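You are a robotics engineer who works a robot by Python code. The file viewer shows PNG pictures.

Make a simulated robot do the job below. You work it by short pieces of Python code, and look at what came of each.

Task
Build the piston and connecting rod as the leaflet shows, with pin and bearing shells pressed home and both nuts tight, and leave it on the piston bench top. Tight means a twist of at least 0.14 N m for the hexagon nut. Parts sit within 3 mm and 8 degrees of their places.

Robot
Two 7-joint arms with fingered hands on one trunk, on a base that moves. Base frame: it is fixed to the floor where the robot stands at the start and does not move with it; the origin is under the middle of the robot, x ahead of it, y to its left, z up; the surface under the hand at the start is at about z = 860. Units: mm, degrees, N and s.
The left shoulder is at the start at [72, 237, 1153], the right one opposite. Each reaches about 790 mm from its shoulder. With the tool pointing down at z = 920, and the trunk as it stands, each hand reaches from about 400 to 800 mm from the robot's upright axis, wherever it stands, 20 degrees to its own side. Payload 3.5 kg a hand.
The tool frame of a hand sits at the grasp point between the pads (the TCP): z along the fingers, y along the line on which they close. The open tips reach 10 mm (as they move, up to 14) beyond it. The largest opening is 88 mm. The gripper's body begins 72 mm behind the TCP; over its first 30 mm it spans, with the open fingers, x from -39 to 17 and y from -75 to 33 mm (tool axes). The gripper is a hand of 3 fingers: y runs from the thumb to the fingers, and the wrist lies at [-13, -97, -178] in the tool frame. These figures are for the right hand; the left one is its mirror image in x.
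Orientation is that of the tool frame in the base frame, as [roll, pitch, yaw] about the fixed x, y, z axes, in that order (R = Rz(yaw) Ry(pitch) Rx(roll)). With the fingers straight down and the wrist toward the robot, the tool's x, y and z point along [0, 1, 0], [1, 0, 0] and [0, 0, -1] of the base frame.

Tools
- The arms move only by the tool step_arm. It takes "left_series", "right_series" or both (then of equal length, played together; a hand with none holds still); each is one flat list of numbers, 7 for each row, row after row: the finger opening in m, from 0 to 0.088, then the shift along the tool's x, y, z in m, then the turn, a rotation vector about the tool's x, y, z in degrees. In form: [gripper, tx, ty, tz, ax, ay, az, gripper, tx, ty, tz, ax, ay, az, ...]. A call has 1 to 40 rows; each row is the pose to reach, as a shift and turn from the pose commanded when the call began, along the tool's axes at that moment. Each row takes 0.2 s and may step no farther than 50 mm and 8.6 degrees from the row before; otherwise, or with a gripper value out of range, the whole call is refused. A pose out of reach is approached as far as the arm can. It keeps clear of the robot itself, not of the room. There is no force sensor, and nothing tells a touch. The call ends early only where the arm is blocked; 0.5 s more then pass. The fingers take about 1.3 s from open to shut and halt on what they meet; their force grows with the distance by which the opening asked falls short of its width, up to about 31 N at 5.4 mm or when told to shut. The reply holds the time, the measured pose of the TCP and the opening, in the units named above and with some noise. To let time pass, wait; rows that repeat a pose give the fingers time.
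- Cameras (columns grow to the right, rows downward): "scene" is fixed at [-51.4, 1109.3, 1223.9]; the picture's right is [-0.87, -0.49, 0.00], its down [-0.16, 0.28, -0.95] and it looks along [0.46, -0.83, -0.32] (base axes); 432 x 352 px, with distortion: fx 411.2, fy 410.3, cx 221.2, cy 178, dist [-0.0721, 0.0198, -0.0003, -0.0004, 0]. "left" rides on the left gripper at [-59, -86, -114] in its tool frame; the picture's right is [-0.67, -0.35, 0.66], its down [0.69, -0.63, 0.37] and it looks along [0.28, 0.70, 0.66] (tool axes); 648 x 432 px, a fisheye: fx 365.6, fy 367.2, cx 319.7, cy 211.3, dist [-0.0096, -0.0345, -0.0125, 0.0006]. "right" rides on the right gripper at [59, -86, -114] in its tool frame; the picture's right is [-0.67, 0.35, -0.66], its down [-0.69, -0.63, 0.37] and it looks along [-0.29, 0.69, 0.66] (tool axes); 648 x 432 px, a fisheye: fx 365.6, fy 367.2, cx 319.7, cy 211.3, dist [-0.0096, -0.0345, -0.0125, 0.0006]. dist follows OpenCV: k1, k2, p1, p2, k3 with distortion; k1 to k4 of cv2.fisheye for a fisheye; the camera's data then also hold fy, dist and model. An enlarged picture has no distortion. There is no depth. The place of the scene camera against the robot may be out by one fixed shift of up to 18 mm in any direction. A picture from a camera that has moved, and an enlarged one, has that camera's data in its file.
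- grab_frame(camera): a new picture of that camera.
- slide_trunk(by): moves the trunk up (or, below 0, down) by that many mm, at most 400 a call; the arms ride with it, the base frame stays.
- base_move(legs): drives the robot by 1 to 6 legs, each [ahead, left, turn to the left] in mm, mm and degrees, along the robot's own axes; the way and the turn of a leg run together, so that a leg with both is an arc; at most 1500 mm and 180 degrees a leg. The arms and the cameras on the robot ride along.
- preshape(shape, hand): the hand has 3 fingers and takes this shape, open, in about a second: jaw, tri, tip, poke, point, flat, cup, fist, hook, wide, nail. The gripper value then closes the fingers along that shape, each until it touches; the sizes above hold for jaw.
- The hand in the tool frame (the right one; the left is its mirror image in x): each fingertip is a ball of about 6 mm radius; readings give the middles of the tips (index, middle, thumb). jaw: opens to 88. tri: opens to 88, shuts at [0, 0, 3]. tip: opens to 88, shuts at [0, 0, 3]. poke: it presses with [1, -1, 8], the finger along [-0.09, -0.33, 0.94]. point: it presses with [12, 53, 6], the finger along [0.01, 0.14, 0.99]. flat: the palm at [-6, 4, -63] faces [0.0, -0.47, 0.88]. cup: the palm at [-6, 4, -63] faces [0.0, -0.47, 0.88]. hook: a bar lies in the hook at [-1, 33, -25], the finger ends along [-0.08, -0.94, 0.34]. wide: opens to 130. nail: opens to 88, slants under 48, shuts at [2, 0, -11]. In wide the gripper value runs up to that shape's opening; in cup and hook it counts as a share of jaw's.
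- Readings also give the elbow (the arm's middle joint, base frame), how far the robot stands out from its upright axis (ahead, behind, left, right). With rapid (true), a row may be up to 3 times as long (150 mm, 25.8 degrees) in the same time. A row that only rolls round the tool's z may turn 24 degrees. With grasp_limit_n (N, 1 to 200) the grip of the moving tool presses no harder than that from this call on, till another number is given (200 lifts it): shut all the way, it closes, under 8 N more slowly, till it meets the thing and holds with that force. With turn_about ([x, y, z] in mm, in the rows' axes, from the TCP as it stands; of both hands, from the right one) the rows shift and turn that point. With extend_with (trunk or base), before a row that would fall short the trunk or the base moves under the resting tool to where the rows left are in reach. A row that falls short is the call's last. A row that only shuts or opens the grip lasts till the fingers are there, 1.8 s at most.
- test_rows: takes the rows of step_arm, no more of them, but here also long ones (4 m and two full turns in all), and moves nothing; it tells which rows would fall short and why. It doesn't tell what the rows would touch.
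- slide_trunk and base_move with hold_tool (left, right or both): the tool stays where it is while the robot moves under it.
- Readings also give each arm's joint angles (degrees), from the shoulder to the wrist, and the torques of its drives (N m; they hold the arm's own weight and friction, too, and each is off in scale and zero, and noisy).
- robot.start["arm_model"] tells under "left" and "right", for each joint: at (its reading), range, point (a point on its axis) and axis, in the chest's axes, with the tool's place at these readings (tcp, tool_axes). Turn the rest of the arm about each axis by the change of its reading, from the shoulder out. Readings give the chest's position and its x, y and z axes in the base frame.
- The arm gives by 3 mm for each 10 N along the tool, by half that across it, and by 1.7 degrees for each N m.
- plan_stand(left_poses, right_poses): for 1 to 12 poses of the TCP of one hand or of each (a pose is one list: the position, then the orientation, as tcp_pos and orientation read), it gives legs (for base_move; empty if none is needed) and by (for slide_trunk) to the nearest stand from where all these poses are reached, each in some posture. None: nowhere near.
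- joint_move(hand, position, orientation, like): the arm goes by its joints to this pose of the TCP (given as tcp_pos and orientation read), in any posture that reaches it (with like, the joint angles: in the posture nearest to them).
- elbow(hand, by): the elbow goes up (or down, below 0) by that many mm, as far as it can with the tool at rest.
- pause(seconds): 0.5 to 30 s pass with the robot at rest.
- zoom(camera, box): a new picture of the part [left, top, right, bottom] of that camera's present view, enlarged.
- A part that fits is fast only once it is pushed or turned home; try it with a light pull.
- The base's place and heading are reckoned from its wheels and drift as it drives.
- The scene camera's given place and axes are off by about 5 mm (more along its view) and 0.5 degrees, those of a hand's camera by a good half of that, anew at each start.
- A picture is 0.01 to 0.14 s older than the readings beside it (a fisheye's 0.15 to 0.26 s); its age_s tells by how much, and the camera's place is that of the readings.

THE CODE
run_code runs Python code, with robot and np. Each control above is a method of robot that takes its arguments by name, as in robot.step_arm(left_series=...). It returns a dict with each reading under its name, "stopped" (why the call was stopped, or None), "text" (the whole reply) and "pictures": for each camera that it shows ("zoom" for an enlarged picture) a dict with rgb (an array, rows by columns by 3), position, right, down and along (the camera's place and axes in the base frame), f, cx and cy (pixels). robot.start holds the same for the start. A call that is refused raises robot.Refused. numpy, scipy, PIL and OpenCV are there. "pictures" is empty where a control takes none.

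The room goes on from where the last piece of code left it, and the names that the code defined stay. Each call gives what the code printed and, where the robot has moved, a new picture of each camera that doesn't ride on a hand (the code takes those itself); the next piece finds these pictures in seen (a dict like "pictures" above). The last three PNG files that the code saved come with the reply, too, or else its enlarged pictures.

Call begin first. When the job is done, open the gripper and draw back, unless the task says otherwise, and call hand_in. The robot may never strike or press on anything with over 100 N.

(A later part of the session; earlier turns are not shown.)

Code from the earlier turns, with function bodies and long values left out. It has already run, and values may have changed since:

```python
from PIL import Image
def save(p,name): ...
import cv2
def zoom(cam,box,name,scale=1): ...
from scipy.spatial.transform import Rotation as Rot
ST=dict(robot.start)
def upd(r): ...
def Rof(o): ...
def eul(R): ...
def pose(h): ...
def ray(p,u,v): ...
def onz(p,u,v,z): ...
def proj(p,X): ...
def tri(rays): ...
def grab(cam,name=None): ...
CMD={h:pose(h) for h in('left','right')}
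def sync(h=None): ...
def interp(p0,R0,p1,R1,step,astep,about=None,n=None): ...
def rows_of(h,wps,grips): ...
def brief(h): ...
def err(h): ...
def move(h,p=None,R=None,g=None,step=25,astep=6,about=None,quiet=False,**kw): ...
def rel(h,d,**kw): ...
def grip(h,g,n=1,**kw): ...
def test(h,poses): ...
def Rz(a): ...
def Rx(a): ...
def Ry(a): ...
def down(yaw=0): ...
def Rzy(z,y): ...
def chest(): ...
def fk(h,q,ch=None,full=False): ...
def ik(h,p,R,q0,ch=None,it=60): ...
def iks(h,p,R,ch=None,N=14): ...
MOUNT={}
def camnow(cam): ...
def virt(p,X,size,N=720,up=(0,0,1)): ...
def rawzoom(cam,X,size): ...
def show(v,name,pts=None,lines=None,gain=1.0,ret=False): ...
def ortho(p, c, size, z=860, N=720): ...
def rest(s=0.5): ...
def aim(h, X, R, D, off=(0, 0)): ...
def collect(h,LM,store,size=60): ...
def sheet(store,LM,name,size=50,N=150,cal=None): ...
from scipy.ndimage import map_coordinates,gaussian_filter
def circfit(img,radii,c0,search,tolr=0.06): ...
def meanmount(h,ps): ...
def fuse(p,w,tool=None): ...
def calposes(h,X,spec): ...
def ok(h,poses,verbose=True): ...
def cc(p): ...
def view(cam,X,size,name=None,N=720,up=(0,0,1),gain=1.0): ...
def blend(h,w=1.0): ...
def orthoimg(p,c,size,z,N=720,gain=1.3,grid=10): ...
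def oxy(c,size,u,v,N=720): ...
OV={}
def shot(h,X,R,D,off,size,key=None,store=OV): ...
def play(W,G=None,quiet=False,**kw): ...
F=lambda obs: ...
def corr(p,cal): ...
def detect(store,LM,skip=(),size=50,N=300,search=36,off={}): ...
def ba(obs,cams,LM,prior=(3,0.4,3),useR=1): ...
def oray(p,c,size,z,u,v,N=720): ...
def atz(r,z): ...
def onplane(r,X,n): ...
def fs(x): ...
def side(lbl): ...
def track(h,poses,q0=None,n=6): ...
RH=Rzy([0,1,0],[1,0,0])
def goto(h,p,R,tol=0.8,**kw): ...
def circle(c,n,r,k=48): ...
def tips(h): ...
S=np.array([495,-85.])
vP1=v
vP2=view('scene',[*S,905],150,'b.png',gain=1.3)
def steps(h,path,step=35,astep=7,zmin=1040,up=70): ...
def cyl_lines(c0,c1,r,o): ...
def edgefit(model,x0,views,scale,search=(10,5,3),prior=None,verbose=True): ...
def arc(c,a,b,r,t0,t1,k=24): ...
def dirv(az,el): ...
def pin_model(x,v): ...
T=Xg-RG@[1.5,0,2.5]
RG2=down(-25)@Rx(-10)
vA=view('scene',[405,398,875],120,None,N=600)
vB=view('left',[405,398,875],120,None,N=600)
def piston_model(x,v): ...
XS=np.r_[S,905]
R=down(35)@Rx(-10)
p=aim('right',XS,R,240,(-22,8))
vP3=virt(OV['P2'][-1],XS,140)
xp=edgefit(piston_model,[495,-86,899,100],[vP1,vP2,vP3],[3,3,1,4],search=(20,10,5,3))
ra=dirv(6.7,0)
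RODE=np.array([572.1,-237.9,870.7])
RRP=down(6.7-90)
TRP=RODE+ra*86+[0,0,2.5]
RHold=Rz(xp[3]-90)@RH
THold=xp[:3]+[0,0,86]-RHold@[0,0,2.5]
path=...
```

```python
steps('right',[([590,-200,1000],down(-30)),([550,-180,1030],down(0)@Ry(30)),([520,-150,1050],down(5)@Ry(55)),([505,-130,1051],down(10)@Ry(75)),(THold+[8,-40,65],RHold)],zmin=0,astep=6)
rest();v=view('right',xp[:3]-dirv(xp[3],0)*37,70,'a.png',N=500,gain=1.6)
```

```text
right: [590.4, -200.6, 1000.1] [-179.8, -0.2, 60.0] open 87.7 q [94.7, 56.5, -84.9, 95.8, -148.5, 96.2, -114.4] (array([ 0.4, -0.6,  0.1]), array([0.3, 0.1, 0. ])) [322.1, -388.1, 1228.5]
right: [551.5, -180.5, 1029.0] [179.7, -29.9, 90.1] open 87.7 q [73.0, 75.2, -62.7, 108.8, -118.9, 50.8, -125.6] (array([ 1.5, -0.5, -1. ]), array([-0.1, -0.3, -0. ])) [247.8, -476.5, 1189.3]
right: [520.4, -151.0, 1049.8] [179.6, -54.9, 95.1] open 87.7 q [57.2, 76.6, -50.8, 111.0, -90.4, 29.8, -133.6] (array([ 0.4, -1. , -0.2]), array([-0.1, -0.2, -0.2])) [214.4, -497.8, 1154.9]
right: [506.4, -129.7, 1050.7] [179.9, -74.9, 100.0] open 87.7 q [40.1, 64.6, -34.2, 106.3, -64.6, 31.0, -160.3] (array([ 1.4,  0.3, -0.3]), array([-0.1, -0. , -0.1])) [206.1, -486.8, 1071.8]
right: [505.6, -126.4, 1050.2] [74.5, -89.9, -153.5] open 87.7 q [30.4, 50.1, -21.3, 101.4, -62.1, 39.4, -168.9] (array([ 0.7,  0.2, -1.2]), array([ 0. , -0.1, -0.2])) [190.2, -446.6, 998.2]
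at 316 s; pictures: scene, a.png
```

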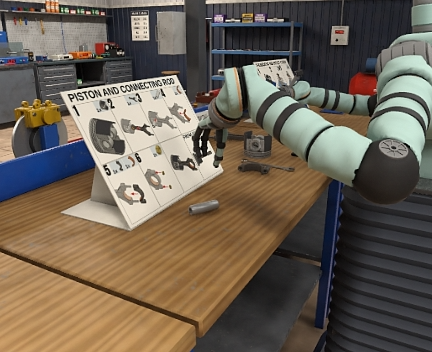

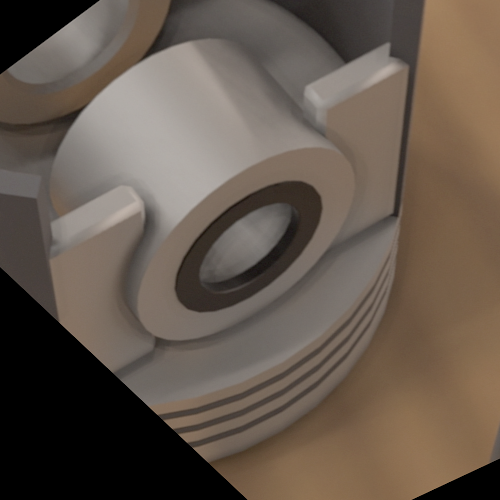

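```python
path=[(TRP+[0,0,80],RRP),(TRP,RRP),(TRP+[0,0,60],RRP),([590,-200,980],down(-30)),([550,-180,1030],down(0)@Ry(30)),([520,-150,1050],down(5)@Ry(55)),(THold+[0,0,65],RHold),(THold,RHold)]
for q0 in ([79,56,-104,82,-117,-55,-42],[72,56,-91,82,23,50,118],[40,30,-20,95,100,-70,44]):
    q0,e=ik('right',THold,RHold,q0);print(np.round(q0),e)
    track('right',path[::-1],q0)
```

```text
[  72.   64.  -97.   99. -107.  -42.  -64.] 8.232411639007628e-05
   right [497. -87. 986.] [  72.   64.  -97.   99. -107.  -42.  -64.] 0.0 elbow [ 277. -449. 1142.] wrist [ 437. -280.  974.]
   right [ 497.  -87. 1051.] [  79.   70.  -95.  106. -107.  -36.  -62.] 0.0 elbow [ 266. -462. 1181.] wrist [ 437. -280. 1039.]
   right [ 520. -150. 1050.] [ 114.   77. -125.  110. -124.  -12.  -63.] 0.001 elbow [ 242. -455. 1296.] wrist [ 437. -311. 1142.]
   right [ 550. -180. 1030.] [ 115.   74. -119.  108. -104.   21. -108.] 0.0 elbow [ 252. -441. 1305.] wrist [ 453. -280. 1178.]
   right [ 590. -200.  980.] [ 110.   52. -111.   94. -132.   76.  -98.] 0.0 elbow [ 326. -355. 1282.] wrist [ 500. -163. 1158.]
   right [ 658. -228.  933.] [  98.   21. -115.   30. -119.  103.  -99.] 0.001 elbow [ 367. -218. 1179.] wrist [ 634. -133. 1111.]
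   right [ 658. -228.  873.] [  88.    9. -112.    8. -121.   98. -105.] 0.01 elbow [ 353. -177. 1110.] wrist [ 631. -134. 1052.]
   right [ 658. -228.  953.] [ -28.  -21.  -84.    4.  -86.  160. -170.] 5.512 elbow [-94. -98. 935.] wrist [-232.    5.  705.]
[ 62.  64. -82.  99.  39.  34. 105.] 6.707144489781024e-05
   right [497. -87. 986.] [ 62.  64. -82.  99.  39.  34. 105.] 0.0 elbow [ 258. -459. 1110.] wrist [ 437. -280.  974.]
   right [ 497.  -87. 1051.] [ 70.  70. -83. 106.  46.  30. 108.] 0.0 elbow [ 256. -470. 1156.] wrist [ 437. -280. 1039.]
   right [ 520. -150. 1050.] [ 110.   78. -121.  110.   39.   10.  122.] 0.0 elbow [ 239. -461. 1287.] wrist [ 437. -311. 1142.]
   right [ 550. -180. 1030.] [ 131.   64. -144.  107.   74.   -4.   97.] 0.0 elbow [ 260. -394. 1357.] wrist [ 453. -280. 1178.]
   right [ 590. -200.  980.] [ 92.  55. -84.  94.  87. -95. 124.] 0.0 elbow [ 327. -385. 1212.] wrist [ 500. -162. 1158.]
   right [ 658. -228.  933.] [  91.   22.  -84.   30.  101. -115.  149.] 0.0 elbow [ 366. -229. 1154.] wrist [ 634. -133. 1111.]
   right [ 658. -228.  873.] [  86.   10.  -75.    8.   84. -102.  136.] 0.01 elbow [ 354. -176. 1115.] wrist [ 631. -134. 1052.]
   right [ 658. -228.  953.] [ 150.  145.   71.    4.   97.  -95. -136.] 5.824 elbow [ -65. -493. 1113.] wrist [-156. -758. 1050.]
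[ 22.  17.  -1.  97. 112. -67.  44.] 8.059449960754969e-05
   right [497. -87. 986.] [ 22.  17.  -1.  97. 112. -67.  44.] 0.0 elbow [ 162. -317.  896.] wrist [ 437. -280.  974.]
   right [ 497.  -87. 1051.] [ 27.  21.  -1. 104. 109. -66.  57.] 0.0 elbow [ 185. -336.  912.] wrist [ 437. -280. 1039.]
   right [ 520. -150. 1050.] [ 36.  43.  -7. 109.  96. -76.  71.] 0.0 elbow [ 219. -425.  993.] wrist [ 437. -311. 1142.]
   right [ 550. -180. 1030.] [ 48.  54. -22. 107.  87. -83.  79.] 0.0 elbow [ 250. -447. 1062.] wrist [ 453. -280. 1178.]
   right [ 590. -200.  980.] [  78.   51.  -65.   94.   83. -109.  123.] 0.0 elbow [ 324. -390. 1154.] wrist [ 500. -162. 1158.]
   right [ 658. -228.  933.] [  91.   22.  -83.   30.  100. -115.  149.] 0.0 elbow [ 366. -230. 1154.] wrist [ 634. -133. 1111.]
   right [ 658. -228.  873.] [  86.   10.  -75.    8.   84. -102.  136.] 0.01 elbow [ 354. -176. 1115.] wrist [ 631. -134. 1052.]
   right [ 658. -228.  953.] [ 150.  145.   72.    4.   90.  -88. -131.] 5.804 elbow [ -65. -493. 1113.] wrist [-156. -758. 1050.]
at 316 s; pictures: none, as the robot has not moved
```

```python
def jmove(h,p,R,like=None):
    kw=dict(hand=h,position=[float(x) for x in p],orientation=[float(x) for x in eul(R)])
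    if like is not None: kw['like']=[float(x) for x in like]
    r=upd(robot.joint_move(**kw));rest();CMD[h]=(np.array(p,float),R);print(r['stopped'],brief(h),err(h),ST[h+'_elbow']);blend(h,0.5);return r
steps('right',[([520,-170,1130],down(5)@Ry(55))],zmin=0)
q,e=ik('right',np.array([550,-190,1130.]),down(0)@Ry(30),[48,54,-22,107,87,-83,79]);print(q,e)
jmove('right',[550,-190,1130],down(0)@Ry(30),q)
steps('right',[([590,-200,1000],down(-30))])
print(ok('right',[(TRP+[0,0,60],RRP),(TRP,RRP)]+path[2:]))
```

```text
right: [521.5, -168.8, 1130.0] [-179.8, -55.2, 94.8] open 87.7 q [57.9, 78.4, -37.4, 108.9, -86.6, 45.3, -139.5] (array([1.5, 1.2, 0. ]), array([ 0.2,  0.1, -0. ])) [211.1, -499.9, 1168.1]
[ 66.08  67.15 -31.72 104.08 102.56 -82.41  82.33] 4.597892638425122e-05
None right: [550.2, -190.2, 1129.9] [179.9, -29.9, 90.1] open 87.7 q [67.1, 69.1, -33.4, 105.1, 103.2, -80.7, 82.4] (array([ 0.2, -0.2, -0.1]), array([-0.1, -0.1,  0.1])) [258.5, -471.9, 1167.8]
right: [589.7, -198.9, 999.1] [-179.9, -0.1, 60.2] open 87.7 q [79.5, 52.5, -62.4, 95.6, 86.6, -112.7, 123.5] (array([-0.3,  1.1, -0.9]), array([0.1, 0. , 0.2])) [326.1, -393.0, 1160.5]
True
at 324 s; pictures: scene
```

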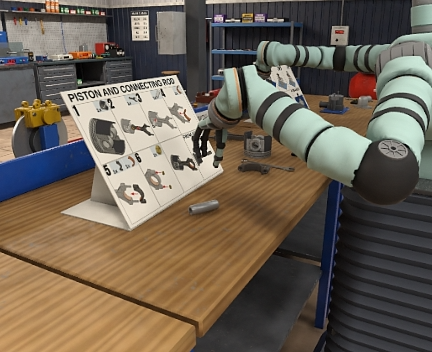

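```python
move('left',[400,380,1040],RG2,step=30,quiet=True);move('right',[590,-200,1050],down(-30),step=30,quiet=True)
r=upd(robot.slide_trunk(by=-50));rest();sync();print(brief('left'),brief('right'),ST['chest position'],ST['chest axes'][0],ST['left_elbow'],ST['right_elbow'])
move('right',TRP+[0,0,70],RRP,g=44,step=30,quiet=True)
goto('right',TRP+[0,0,30],RRP,step=15);rest()
def rod_model(x,v):
    # x: eye centre (mid plane), rotvec deg relative to v['R0']; rod axes: X along the rod, Z along the pin
    R=Rot.from_rotvec(x[3:6],degrees=True).as_matrix()@v['R0'];c=x[:3];X,Y,Z=R.T;o=v['position'];s=1 if (o-c)@Z>0 else -1;L=[]
    P=v.get('parts','ebs')
    if 'e' in P: L+=[arc(c+Z*s*11.3,X,Y,16.44,0,360,36),arc(c+Z*s*11.3,X,Y,12.7,0,360,36)]
    b=c+X*150
    if 'b' in P:
        f=b+Z*s*BW/2
        L+=[arc(f,X,Y,24.8,92,268,36),arc(f,X,Y,31.6,130,230,20)]
        for e in(1,-1): L+=[f+np.outer(np.linspace(25.5,41,10)*e,Y)]
    if 's' in P:
        for e in v.get('studs',(1,-1)): L+=cyl_lines(b+Y*35*e+X*v.get('s0',8),b+Y*35*e+X*30,3.5,o)
    return L
BW=20.
vR=view('right',RODE+ra*95,200,None,N=800);vR['R0']=Rz(6.7)
show(vR,'a.png',pts=tips('right'),lines=rod_model(np.r_[RODE,0,0,0],vR),gain=1.3)
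```

```text
left: [399.1, 379.5, 989.5] [170.2, 0.1, 64.7] open 40.0 q [-21.1, 79.2, 41.9, 127.7, 108.8, -66.4, 18.8] right: [590.3, -199.8, 999.3] [-179.7, 0.2, 60.1] open 87.7 q [93.5, 59.3, -69.0, 100.2, 97.2, -113.6, 126.9] [26.0, 1.1, 1118.0] [0.9841, -0.0001, -0.1776] [26.5, 536.8, 1081.6] [333.5, -400.9, 1160.9]
right: [656.7, -226.2, 904.7] [-179.9, 0.0, 6.4] open 43.8 q [95.9, 33.2, -84.5, 50.2, 109.1, -123.7, 162.6] err (array([-0.8,  1.7,  1.5]), array([ 0.1,  0. , -0.3])) elbow [381.9, -276.2, 1125.9]
at 332 s; pictures: scene, a.png
```

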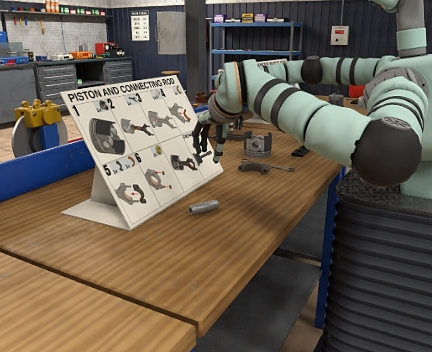

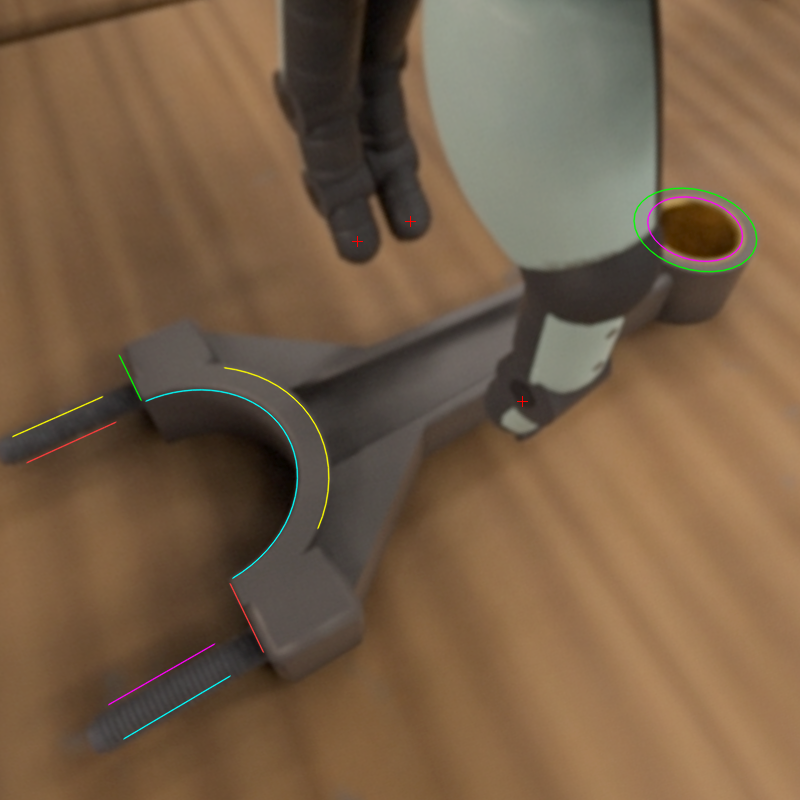

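```python
blend('right',0.5)
move('right',TRP,RRP,step=8);rest();print(err('right'),tips('right'))
tq0=np.array(ST['right_joint torques'])
grip('right',0,grasp_limit_n=22);rest(1);print(ST['right_opening'],ST['right_fingertips'])
rel('right',[0,0,12],step=3)
for i in range(2): rest(1.5);print(ST['right_opening'],ST['right_fingertips'],err('right'))
print(np.array(ST['right_joint torques'])-tq0)
vR=view('right',RODE+ra*95+[0,0,10],200,None,N=600);vR['R0']=Rz(6.7)
vS=view('scene',RODE+ra*85+[0,0,10],220,None,N=600);vS['R0']=Rz(6.7)
Image.fromarray(np.hstack([show(v,None,pts=tips('right'),lines=rod_model(np.r_[RODE+[0,0,11],0,0,0],v),gain=1.3,ret=True) for v in(vR,vS)])).save('a.png')
```

```text
right: [658.2, -226.4, 874.4] [-179.9, 0.0, 6.4] open 43.8 q [93.1, 31.2, -84.7, 47.8, 105.3, -119.7, 160.8] err (array([0.7, 1.5, 1.2]), array([ 0.1,  0. , -0.3]))
(array([0.8, 1.4, 1.5]), array([ 0. ,  0. , -0.3])) [[ 666.92 -254.01  871.4 ]
 [ 652.58 -255.32  871.  ]
 [ 655.02 -198.19  872.8 ]]
right: [658.3, -226.6, 874.6] [180.0, 0.0, 6.4] open 21.5 q [93.1, 31.3, -84.8, 47.9, 105.2, -119.7, 160.8] err (array([0.8, 1.3, 1.4]), array([-0. , -0. , -0.3]))
21.4 [[4.5, 15.7, 2.8], [-9.3, 16.7, 3.1], [-0.2, -17.1, 1.2]]
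right: [658.2, -227.7, 885.2] [-179.9, 0.1, 6.3] open 20.7 q [94.1, 32.1, -84.5, 49.0, 106.8, -121.5, 161.7] err (array([0.7, 0.2, 0. ]), array([ 0.1,  0.1, -0.4]))
20.7 [[4.5, 15.7, 2.8], [-9.3, 16.7, 3.1], [0.7, -17.1, 2.0]] (array([0.8, 0.2, 0.1]), array([ 0.1,  0.1, -0.4]))
20.7 [[4.5, 15.7, 2.8], [-9.3, 16.7, 3.1], [0.5, -16.2, 1.9]] (array([0.8, 0.2, 0. ]), array([ 0.1,  0.1, -0.4]))
[ 2.59  0.7   0.82 -0.52 -0.49 -0.31  0.06]
at 341 s; pictures: scene, a.png
```

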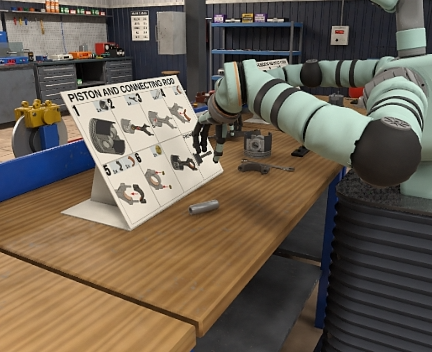

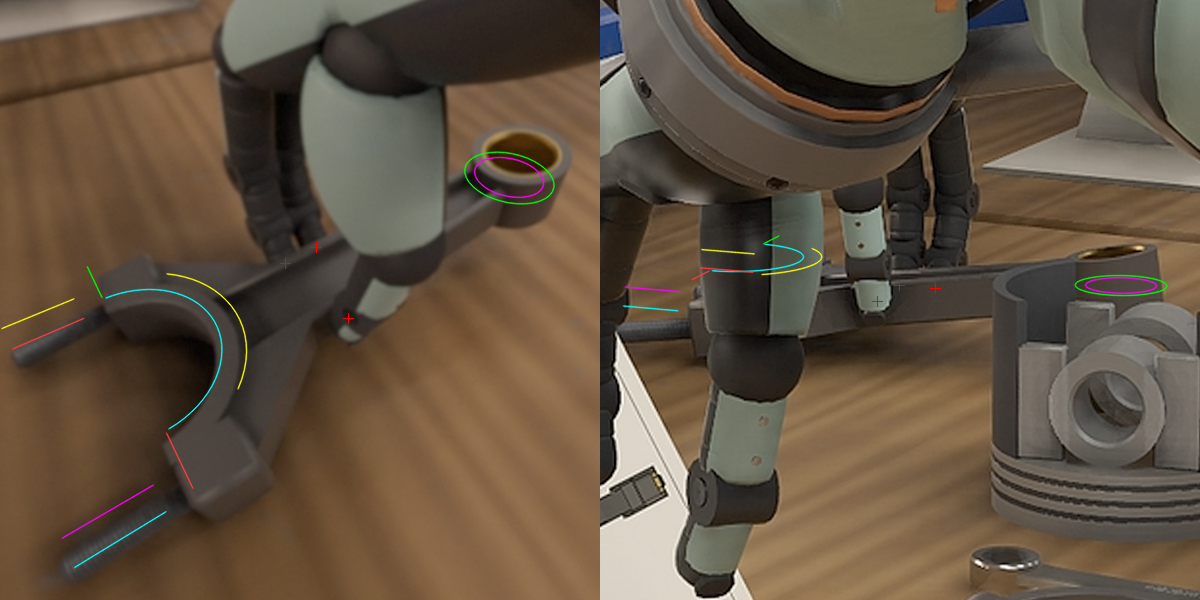

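```python
def rodfit(x0,vs,sd=(3,3,3,3,3,3),search=(20,10,5,3)): return edgefit(rod_model,x0,vs,sd,search)
vR['R0']=Rz(6.7)
x1=rodfit(np.r_[RODE+[0,0,22],0,7.5,0],[vR]);A1=show(vR,None,lines=rod_model(x1,vR),gain=1.3,ret=True)
rel('right',[0,0,10],step=3);rest(1.5);print(ST['right_opening'],ST['right_fingertips'],err('right'))
vR2=view('right',RODE+ra*95+[0,0,20],200,None,N=600);vR2['R0']=Rz(6.7)
x2=rodfit(x1+[0,0,12,0,1.5,0],[vR2]);A2=show(vR2,None,lines=rod_model(x2,vR2),gain=1.3,ret=True)
Image.fromarray(np.hstack([A1,A2])).save('a.png')
```

```text
fit [ 573.97 -235.25  894.03    1.59    6.57   -0.4 ] inl 0.72
right: [659.0, -228.0, 895.9] [-179.7, -0.1, 6.8] open 20.5 q [95.0, 33.2, -84.2, 50.6, 107.5, -122.5, 162.0] err (array([ 1.5, -0.1,  0.7]), array([ 0.3, -0.1,  0.1]))
20.4 [[4.5, 15.7, 2.8], [-10.7, 15.1, 2.2], [0.3, -16.8, 2.7]] (array([ 1.5, -0.1,  0.6]), array([ 0.3, -0.2,  0.1]))
fit [ 573.52 -237.26  903.39    2.05    6.16    0.72] inl 0.76
at 344 s; pictures: scene, a.png
```

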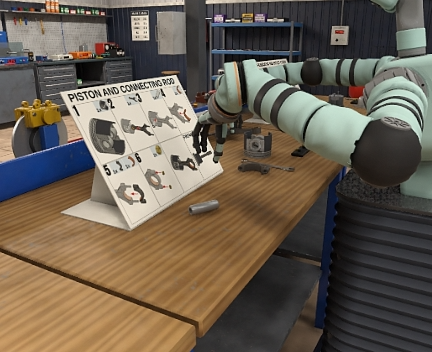

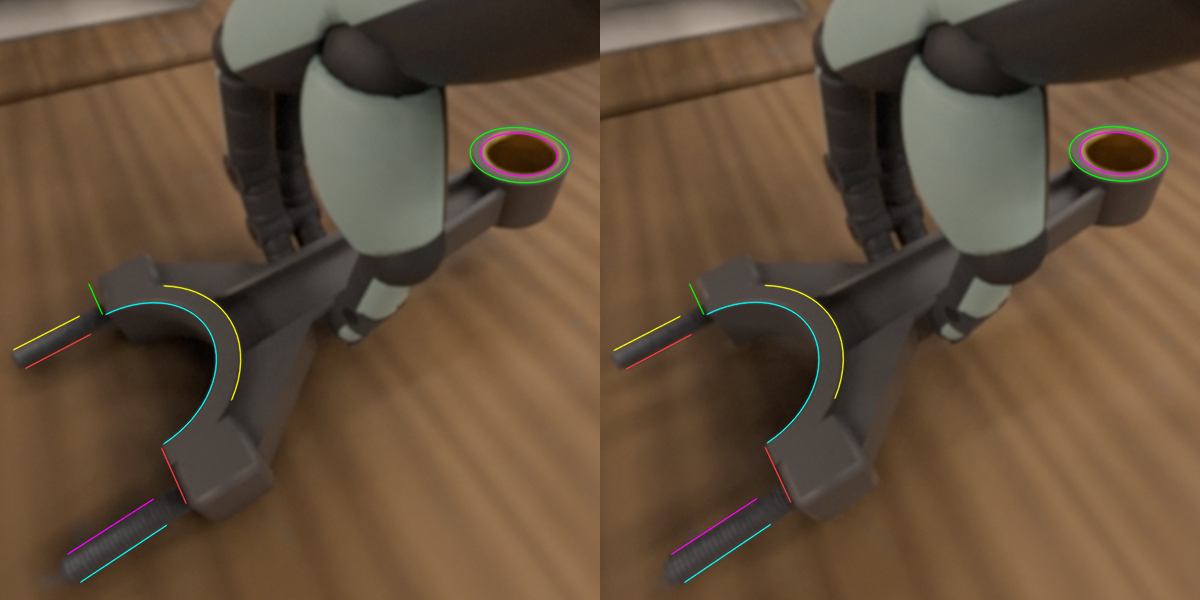

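```python
def carry(h,path,step=15,astep=3.5,tol=4,zmin=0):
    o0=ST[h+'_opening']
    for p,R in path:
        r=move(h,p,R,step=step,astep=astep,quiet=True);print(brief(h),err(h),ST[h+'_elbow'])
        if r['stopped']:return False
        if abs(ST[h+'_opening']-o0)>tol: print('OPENING CHANGED');return False
        e=ST[h+'_elbow']
        if e[2]<zmin and e[0]>150:
            upd(robot.elbow(hand=h,by=50));print('  elbow',ST[h+'_elbow'])
    return True
path=[([640,-230,920],down(-75)@Ry(10)),([610,-230,950],down(-45)@Ry(25)),([580,-220,985],down(-15)@Ry(45)),([550,-200,1010],down(0)@Ry(68)),([525,-185,1020],down(8)@Ry(90))]
if ok('right',path): carry('right',path)
rest();print(ST['right_fingertips'])
```

```text
right: [640.1, -230.6, 920.1] [180.0, -10.3, 15.1] open 19.9 q [94.9, 47.4, -83.6, 78.5, 99.6, -116.6, 169.3] (array([ 0.1, -0.6,  0.1]), array([ 0.1, -0.3,  0.1])) [365.5, -347.3, 1144.0]
right: [609.3, -230.8, 950.6] [179.9, -24.8, 45.0] open 19.9 q [84.8, 68.7, -73.6, 108.0, 73.5, -87.5, 146.1] (array([-0.7, -0.8,  0.6]), array([-0.2,  0.1, -0. ])) [299.0, -445.1, 1144.7]
right: [580.1, -221.2, 985.3] [179.5, -44.8, 75.3] open 19.4 q [74.0, 85.2, -67.5, 112.3, 72.1, -33.3, 102.7] (array([ 0.1, -1.2,  0.3]), array([-0.3, -0.3, -0.1])) [228.4, -501.8, 1152.7]
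right: [549.6, -200.0, 1011.1] [179.3, -68.4, 90.6] open 18.5 q [48.7, 81.4, -42.1, 106.8, 139.1, -22.2, 30.1] (array([-0.4,  0. ,  1.1]), array([ 0.4, -0.3, -0. ])) [203.2, -511.0, 1093.1]
right: [523.6, -184.7, 1020.3] [6.2, -89.9, -88.3] open 19.1 q [29.9, 60.4, -17.0, 102.1, 150.6, -39.4, 26.2] (array([-1.4,  0.3,  0.3]), array([ 0.1,  0. , -0.1])) [187.8, -484.5, 981.7]
[[4.7, 17.0, 2.2], [-11.0, 14.9, 2.5], [0.0, -18.6, 2.5]]
at 355 s; pictures: scene
```

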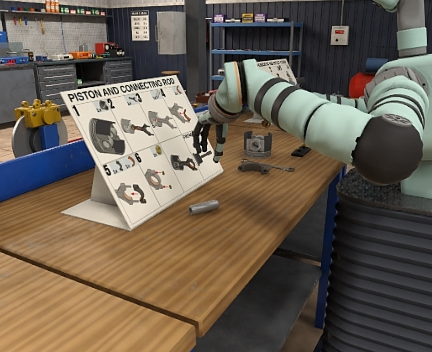

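```python
grip('left',20,quiet=True)
RO=down(0)@Rx(-12)
pl=[([425,200,1020],down(-20)),([420,60,1000],down(-5)),([395,-40,965],RO)]
print(ok('left',pl));track('left',pl)
print('cam',np.array(pl[-1][0])+RO@MOUNT['left']['t'])
```

```text
True
   left [ 425.  200. 1020.] [-25. 132.  44. 131.  98. -47.  69.] 0.0 elbow [ 168.  455. 1296.] wrist [ 338.  245. 1198.]
   left [ 420.   60. 1000.] [-50. 145.  78. 127.  95. -78. 122.] 0.465 elbow [ 242.  410. 1279.] wrist [ 337.  149. 1204.]
   left [395. -40. 965.] [ -55.  145.   82.  137.   94. -110.  170.] 1.321 elbow [ 248.  413. 1268.] wrist [ 296.  142. 1183.]
cam [ 287.59  -98.94 1058.62]
at 357 s; pictures: scene
```

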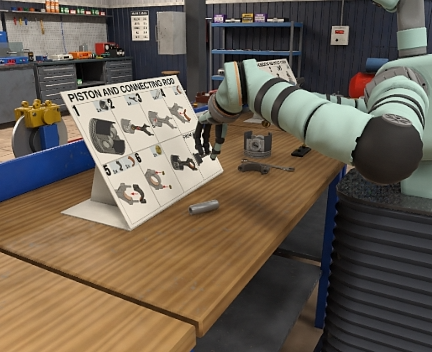

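```python
r=upd(robot.slide_trunk(by=50));rest();sync();print(r['stopped'],brief('left'),brief('right'),ST['chest position'],ST['left_elbow'],ST['right_elbow'])
if ok('left',pl): steps('left',pl,zmin=1030)
rest()
t,R=pose('right');R0=R@Rx(180)   # rod X = tool x, rod Z = -tool z
vR=view('right',t+R@[20,0,0],230,None,N=700);vR['R0']=R0
vS=view('scene',t+R@[-10,0,0],230,None,N=700);vS['R0']=R0
x0=np.r_[t+R@[-86,0,2.5],0,0,0]
Image.fromarray(np.hstack([show(v,None,lines=rod_model(x0,v),gain=1.3,ret=True) for v in(vR,vS)])).save('a.png')
```

```text
None left: [400.1, 379.4, 1040.2] [170.0, -0.3, 65.2] open 19.2 q [-21.1, 84.2, 35.2, 124.9, 106.6, -60.6, 18.1] right: [524.0, -184.2, 1069.8] [149.0, -89.8, 128.9] open 19.2 q [28.0, 48.4, -9.0, 97.2, 136.8, -50.7, 38.9] [8.1, 0.1, 1169.3] [23.2, 541.7, 1154.4] [184.4, -446.4, 986.5]
left: [423.6, 200.0, 1019.7] [-179.7, 0.0, 69.5] open 19.1 q [-34.4, 141.7, 37.6, 129.8, 79.1, -34.2, 79.5] (array([-1.4,  0. , -0.3]), array([ 0.1,  0.3, -0.5])) [179.3, 424.8, 1361.0]
NOTE ['left hand out of reach, approached as far as the arm can: row 3 (row 3: joint 1, 2 at its end (1 is at the shoulder); short by 16.0 mm and 2.0 degrees)']
STOPPED None
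left: [420.6, 133.0, 1010.0] [-179.8, 0.1, 77.3] open 19.1 q [-64.8, 146.4, 76.0, 129.0, 80.6, -65.8, 102.7] err (array([ 0.6, 73. , 10. ]), array([-0.1,  0.2, -7.7]))
left: [420.6, 133.0, 1010.0] [-179.8, 0.1, 77.3] open 19.1 q [-64.8, 146.4, 76.0, 129.0, 80.6, -65.8, 102.7] (array([0., 0., 0.]), array([0., 0., 0.])) [238.6, 417.7, 1298.1]
at 362 s; pictures: scene, a.png
```

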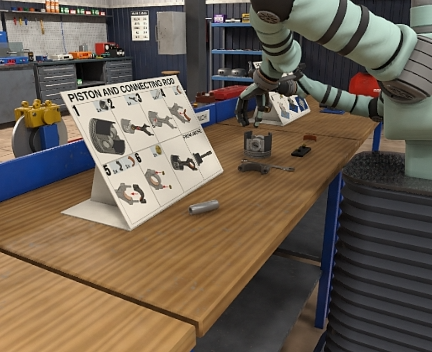

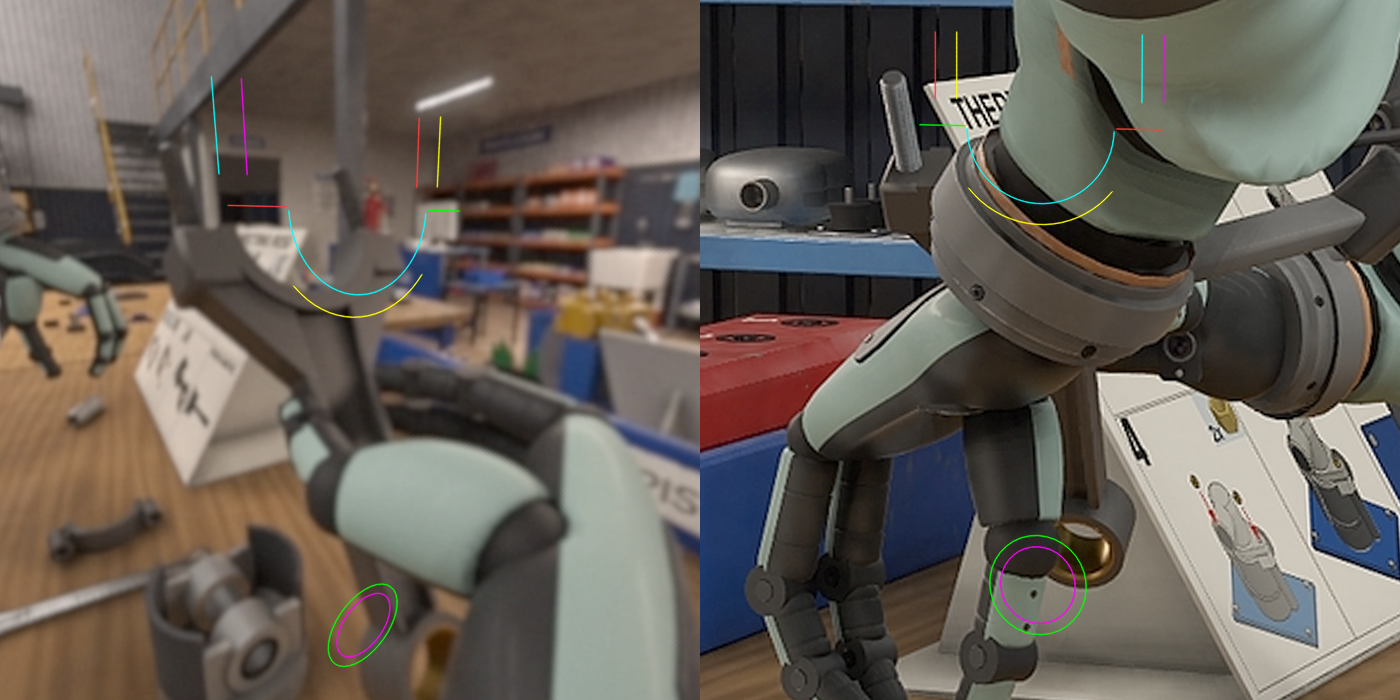

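```python
best=[]
for ang in(15,22,30):
    Rt=R@Ry(-ang)@Rx(180);
    for v in(vR,vS): v['R0']=Rt
    e=t+R@[0,0,2.5]-Rt[:,0]*86
    print(ang,proj(vR,[e,e+Rt[:,0]*182+Rt[:,1]*35,e+Rt[:,0]*182-Rt[:,1]*35]).ravel(),proj(vS,[e,e+Rt[:,0]*182+Rt[:,1]*35,e+Rt[:,0]*182-Rt[:,1]*35]).ravel())
print(tri([ray(vR,340,170),ray(vS,891-700,72)]),t,R)
print(ST['right_fingertips'])
```

```text
15 [383.04 639.47 194.14 104.84 381.12 133.1 ] [364.85 559.65 433.18  41.54 222.78  38.22]
22 [402.36 653.22 183.98 125.95 362.99 147.9 ] [372.81 545.24 424.19  54.86 212.36  51.34]
30 [426.21 666.01 175.1  151.68 345.51 166.89] [381.34 525.02 414.27  75.41 200.9   71.58]
(array([ 552.56, -124.7 , 1153.51]), [0.3600929759355882, 0.3600929759358958]) [ 524.7 -185.8 1070.5] [[-0.    0.99 -0.14]
 [ 0.    0.14  0.99]
 [ 1.    0.   -0.  ]]
[[5.7, 15.5, 2.8], [-9.7, 16.7, 2.9], [1.1, -17.9, 1.6]]
at 362 s; pictures: none, as the robot has not moved
```

```python
def rod_in_hand(ang0,extra=(),size=230,name=None,sg=83,sd=(4,4,4,4,4,4),search=(20,10,5,3)):
    t,R=pose('right');Rt=R@Ry(-ang0)@Rx(180);e=t+R@[0,0,2.5]-Rt[:,0]*sg
    vs=[view('right',t+Rt[:,0]*45,130,None,N=600)];vs[0]['parts']='bs'
    for c in extra: vs.append(view(c,t+Rt[:,0]*0,size,None,N=600))
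    for v in vs: v['R0']=Rt
    x=rodfit(np.r_[e,0,0,0],vs,sd,search);Rr=Rot.from_rotvec(x[3:],degrees=True).as_matrix()@Rt
    a=R.T@Rr[:,0];print('lean',np.degrees(np.arctan2(a[2],a[0])).round(1),'side',np.degrees(np.arcsin(a[1])).round(1),'eye in tool',R.T@(x[:3]-t),'tcp in rod',Rr.T@(t+R@[0,0,2.5]-x[:3]),'axes',Rr[:,0],Rr[:,2])
    if name: Image.fromarray(np.hstack([show(v,None,lines=rod_model(x,v),gain=1.5,ret=True) for v in vs])).save(name)
    return x[:3],Rr
e,Rr=rod_in_hand(33,name='a.png')
r=upd(robot.elbow(hand='left',by=-200));print(brief('left'),ST['left_elbow']);sync('left')
e,Rr=rod_in_hand(33,name='b.png')
```

```text
fit [ 533.17 -223.92  994.27    3.66    0.14    2.84] inl 0.75
lean 29.3 side -1.8 eye in tool [-76.27   2.82 -38.87] tcp in rod [86.8   0.17  1.26] axes [-0.1   0.48  0.87] [ 0.16 -0.86  0.49]
left: [420.8, 130.5, 1010.8] [-179.7, 0.2, 77.2] open 19.1 q [-64.8, 146.4, 75.9, 128.9, 80.5, -65.6, 102.5] [238.6, 417.7, 1298.1]
fit [ 528.39 -230.11  996.43    1.31    1.51    1.73] inl 0.82
lean 31.5 side 0.2 eye in tool [-74.    -2.64 -44.15] tcp in rod [87.48 -2.39 -1.05] axes [-0.07  0.52  0.85] [ 0.15 -0.84  0.52]
at 362 s; pictures: scene, a.png, b.png
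```

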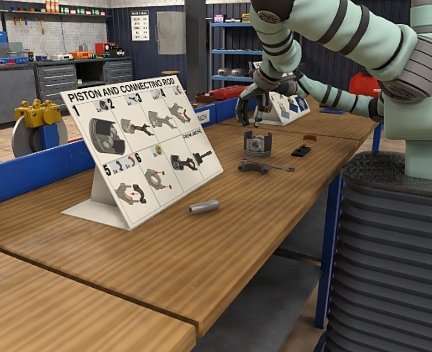

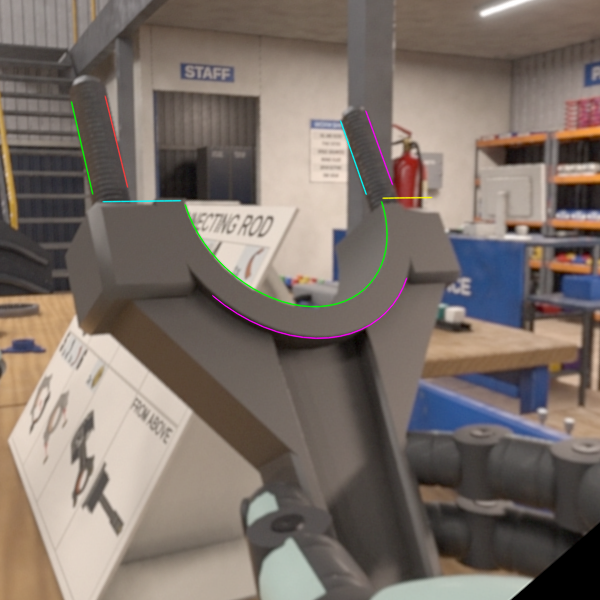

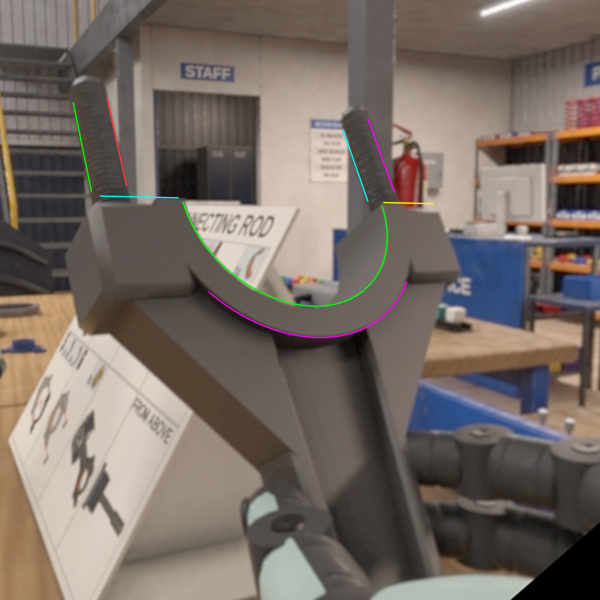

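```python
steps('left',[([410,300,1020],down(-20))],step=45)
r=upd(robot.elbow(hand='left',by=-230));print(brief('left'),ST['left_elbow']);blend('left',0.7)
RL=down(8)@Ry(-40)
pl=[([440,170,1050],down(-10)@Ry(-10)),([480,20,1110],down(5)@Ry(-35))]
if ok('left',pl): steps('left',pl,step=45,astep=8,zmin=1000)
rest()
e,Rr=rod_in_hand(31,name='a.png',extra=('left',))
```

```text
left: [410.1, 301.0, 1019.0] [179.9, 0.0, 70.0] open 19.1 q [-47.3, 114.6, 49.7, 128.0, 93.1, -45.6, 48.1] (array([ 0.1,  1. , -1. ]), array([-0. , -0.1, -0. ])) [98.7, 511.8, 1278.3]
left: [411.2, 300.1, 1018.9] [179.9, -0.1, 70.0] open 19.1 q [-55.1, 114.3, 57.7, 127.5, 92.9, -46.5, 48.0] [103.6, 515.7, 1279.2]
left hand would fall short: row 6 (row 6: joint 1, 2 at its end (1 is at the shoulder); short by 57.0 mm and 10.0 degrees; another posture of the arm reaches the last pose; with extend_with the robot looks for a place from which the rows are in reach)
Traceback (most recent call last):
  File "code64", line 8, in <module>
    e,Rr=rod_in_hand(31,name='a.png',extra=('left',))
         ~~~~~~~~~~~^^^^^^^^^^^^^^^^^^^^^^^^^^^^^^^^^
  File "code63", line 5, in rod_in_hand
    for c in extra: vs.append(view(c,t+Rt[:,0]*0,size,None,N=600))
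                              ~~~~^^^^^^^^^^^^^^^^^^^^^^^^^^^^^^^
  File "code18", line 5, in view
    p=rawzoom(cam,X,size);v=virt(cc(p),X,size,N,up);v['raw']=p;v['cam']=cam
  File "code9", line 38, in rawzoom
    if b[2]-b[0]<8 or b[3]-b[1]<8: raise Exception(f'not in view {cam} {uv}')
                                   ^^^^^^^^^^^^^^^^^^^^^^^^^^^^^^^^^^^^^^^^^^
Exception: not in view left [ 448.28 -151.68]
at 365 s; pictures: scene, 548_zoom.png
```

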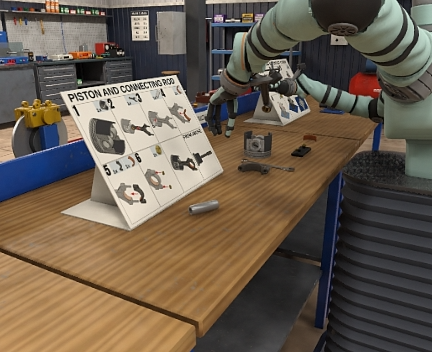

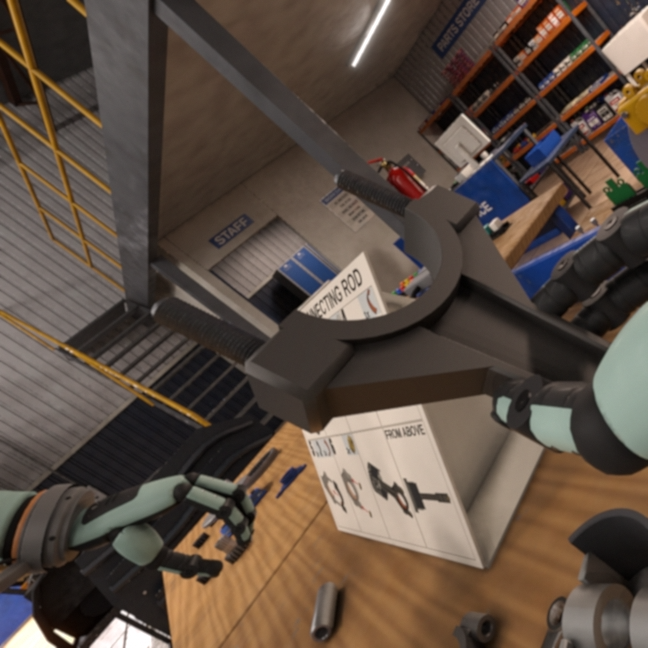

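```python
P1=np.array([420,230,1060.]);R1=down(-15)
q,e=ik('left',P1,R1,[40,70,-25,135,90,-90,70]);print(q,e,fk('left',q,None,True)[2][3])
jmove('left',P1,R1,[42,72,-22,133,95,-92,70])
pl=[([450,130,1070],down(-5)@Ry(-15)),([480,10,1110],down(5)@Ry(-35))]
if ok('left',pl): steps('left',pl,step=45,astep=8,zmin=1000)
rest()
e,Rr=rod_in_hand(31,name='a.png',extra=('left',))
```

```text
[ 58.73  86.24 -35.56 135.54  98.53 -86.79  78.1 ] 0.00015590015629688198 [ 184.66  512.24 1198.98]
None left: [421.4, 230.0, 1060.4] [-180.0, 0.1, 75.2] open 19.1 q [50.8, 79.6, -24.3, 135.5, 100.7, -97.0, 80.3] (array([1.4, 0. , 0.4]), array([-0.1,  0. ,  0.2])) [192.6, 510.0, 1164.9]
left: [448.9, 130.0, 1068.9] [-179.9, 15.0, 85.0] open 19.1 q [65.3, 63.7, -37.3, 130.3, 95.7, -101.1, 106.0] (array([-1.1,  0. , -1.1]), array([ 0. ,  0.1, -0. ])) [272.4, 455.1, 1144.9]
left: [477.6, 10.3, 1108.8] [179.9, 34.7, 95.0] open 19.1 q [73.7, 45.8, -42.2, 122.5, 83.5, -99.8, 129.7] (array([-2.4,  0.3, -1.2]), array([ 0.3, -0.1,  0.1])) [327.9, 370.3, 1134.3]
fit [ 530.24 -227.07 1000.7    -0.      0.36   -0.33] inl 0.69
lean 31.0 side 0.5 eye in tool [-70.22  -0.51 -41.69] tcp in rod [82.95  0.17 -1.78] axes [-0.07  0.51  0.86] [ 0.12 -0.85  0.51]
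at 372 s; pictures: scene, a.png
```

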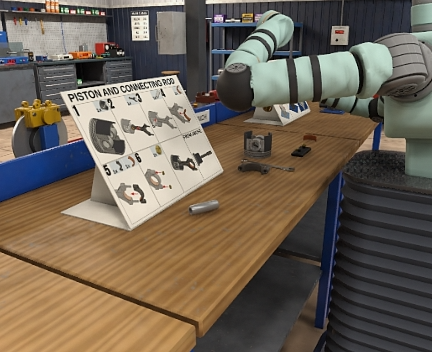

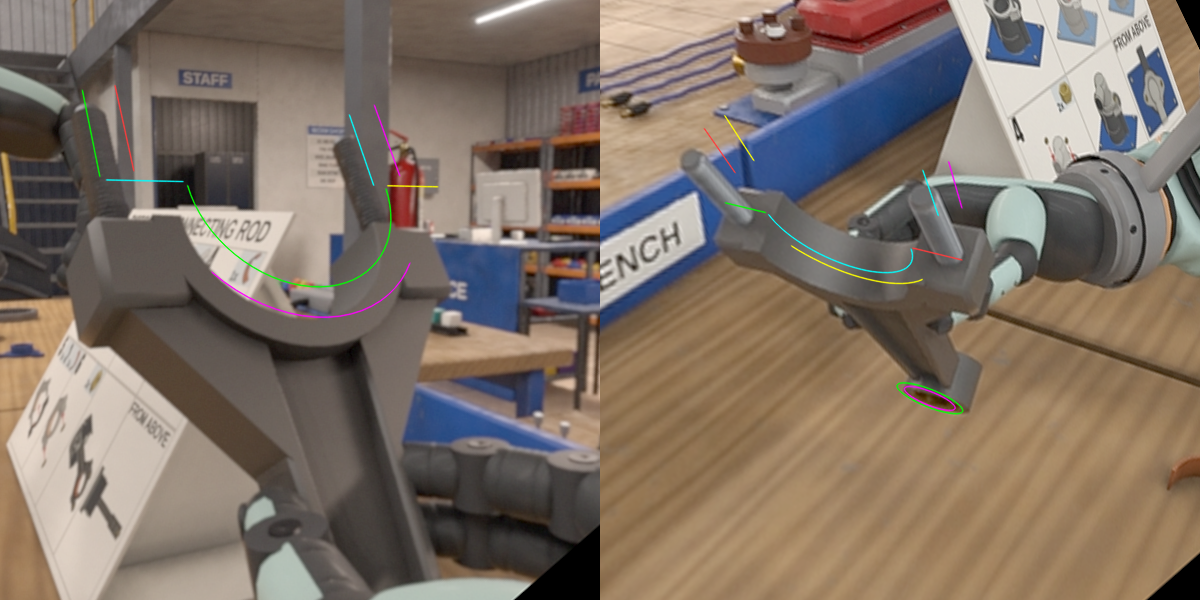

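```python
def escore(model,x,views):
    tot=[]
    for v in views:
        if '_g' not in v:
            g=gaussian_filter(255*(np.asarray(v['rgb']).astype(np.float32)/255)**(1/1.5),(2,2,0));v['_g']=np.gradient(g,axis=(0,1))
        gy,gx=v['_g'];uv=[proj(v,L) for L in model(x,v)];P=np.vstack(uv);Tn=np.vstack([np.gradient(u,axis=0) for u in uv]);Nn=np.stack([-Tn[:,1],Tn[:,0]],1);Nn/=np.linalg.norm(Nn,axis=1)[:,None]+1e-9
        d=np.sqrt(sum((map_coordinates(gx[...,c],[P[:,1],P[:,0]],order=1)*Nn[:,0]+map_coordinates(gy[...,c],[P[:,1],P[:,0]],order=1)*Nn[:,1])**2 for c in range(3)))
        tot.append(np.sqrt(d+0.02).mean())
    return np.mean(tot)
def rod_in_hand(angs,extra=(),size=230,name=None,sgs=(82,85,88),sd=(3,3,3,3,3,3),search=(12,6,3)):
    t,R=pose('right');Rt=R@Ry(-np.mean(angs))@Rx(180)
    vs=[view('right',t+Rt[:,0]*45,140,None,N=600)];vs[0]['parts']='bs'
    for c in extra: vs.append(view(c,t+Rt[:,0]*0,size,None,N=600))
    for v in vs: v['R0']=Rt
    c=[]
    for a in angs:
        for sg in sgs:
          for b in(-3,0,3):
            for dz in(-2,0,2):
                Ra=R@Ry(-a)@Rz(b)@Rx(180);x=np.r_[t+R@[0,0,2.5]-Ra[:,0]*sg+Ra[:,2]*dz,Rot.from_matrix(Ra@Rt.T).as_rotvec(degrees=True)]
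                c.append((escore(rod_model,x,vs),len(c),x))
    c.sort(reverse=True);res=[]
    for _,_,x0 in c[:3]:
        x=edgefit(rod_model,x0,vs,sd,search,verbose=False);res.append((escore(rod_model,x,vs),len(res),x))
    sc,_,x=max(res);Rr=Rot.from_rotvec(x[3:],degrees=True).as_matrix()@Rt
    a=R.T@Rr[:,0];print('score',round(sc,2),'lean',np.degrees(np.arctan2(a[2],a[0])).round(1),'side',np.degrees(np.arcsin(a[1])).round(1),'eye',x[:3],'tcp in rod',Rr.T@(t+R@[0,0,2.5]-x[:3]),'axes',Rr[:,0],Rr[:,2])
    if name: Image.fromarray(np.hstack([show(v,None,lines=rod_model(x,v),gain=1.5,ret=True) for v in vs])).save(name)
    return x[:3],Rr
e,Rr=rod_in_hand(range(32,46,2),name='a.png',extra=('left',))
print(ST['right_fingertips'],ST['right_opening'])
```

```text
score 2.62 lean 34.4 side 0.8 eye [ 529.24 -230.53  997.34] tcp in rod [87.56 -0.66  2.38] axes [-0.07  0.56  0.82] [ 0.14 -0.81  0.56]
[[3.3, 16.2, 3.0], [-8.6, 16.3, 4.4], [-0.1, -18.0, 2.8]] 19.0
at 372 s; pictures: a.png
```

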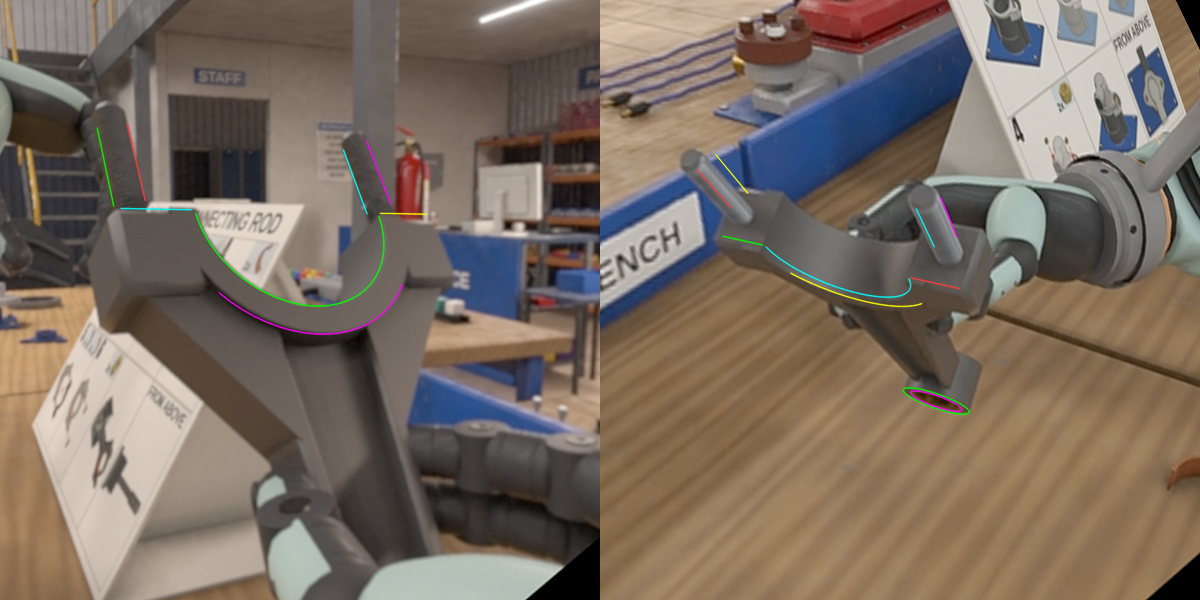

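```python
t,R=pose('right');Pv=t+R@[0,0,2.5];yy=R[:,2];zz=np.array([0,0,1.])
RL=down(8)@Ry(-62)
def pushp(th):
    th=np.radians(th);return Pv+53*(np.sin(th)*yy+np.cos(th)*zz)+16.5*(np.cos(th)*yy-np.sin(th)*zz)-RL@[-2,0,3]
pre=pushp(50)+yy*25
print(pre,ok('left',[(pre,RL),(pushp(50),RL),(pushp(-4),RL)]))
blend('left',0.8)
move('left',pre,RL,g=58,step=35,astep=8)
w=interp(pre,RL,pushp(48),RL,12,8)+[(pushp(a),RL) for a in np.arange(44,-4.1,-4)]+[(pushp(-4),RL)]*2
play({'left':w});rest()
e,Rr=rod_in_hand(range(-8,9,2),name='a.png')
move('left',pushp(-4)+yy*40,RL,step=8);rest()
e,Rr=rod_in_hand(range(-6,13,2),name='b.png',extra=('left',))
print(ST['right_fingertips'],ST['right_opening'])
```

```text
[ 513.25 -104.21 1091.91] True
left: [513.2, -105.0, 1091.1] [-179.9, 61.8, 97.8] open 57.3 q [62.2, 24.4, -41.7, 110.9, 47.4, -75.7, 130.3] err (array([-0. , -0.8, -0.8]), array([ 0.2,  0.1, -0.3]))
left: [522.6, -168.2, 1126.0] [-179.9, 62.2, 97.8] open 57.3 q [71.3, 14.9, -42.6, 100.3, 46.3, -78.1, 133.0] err (array([ 0.5, -1.2,  1.4]), array([-0.2,  0. , -0.3]))
score 2.79 lean -7.6 side 1.0 eye [ 518.65 -176.    984.23] tcp in rod [86.04 -3.37 -2.85] axes [ 0.03 -0.13  0.99] [ 0.16 -0.98 -0.14]
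left: [517.7, -128.2, 1124.8] [179.9, 62.2, 97.5] open 57.5 q [67.6, 20.4, -40.4, 107.3, 49.7, -79.7, 132.1] err (array([ 1.2, -0.8,  0.3]), array([-0.2, -0.1, -0.4]))
score 2.21 lean 6.6 side 0.7 eye [ 523.7  -194.58  983.39] tcp in rod [87.94 -0.73 -2.11] axes [-0.01  0.11  0.99] [ 0.15 -0.98  0.11]
[[3.3, 16.2, 3.0], [-10.0, 14.3, 4.5], [-0.1, -18.0, 2.8]] 19.1
at 379 s; pictures: scene, a.png, b.png
```

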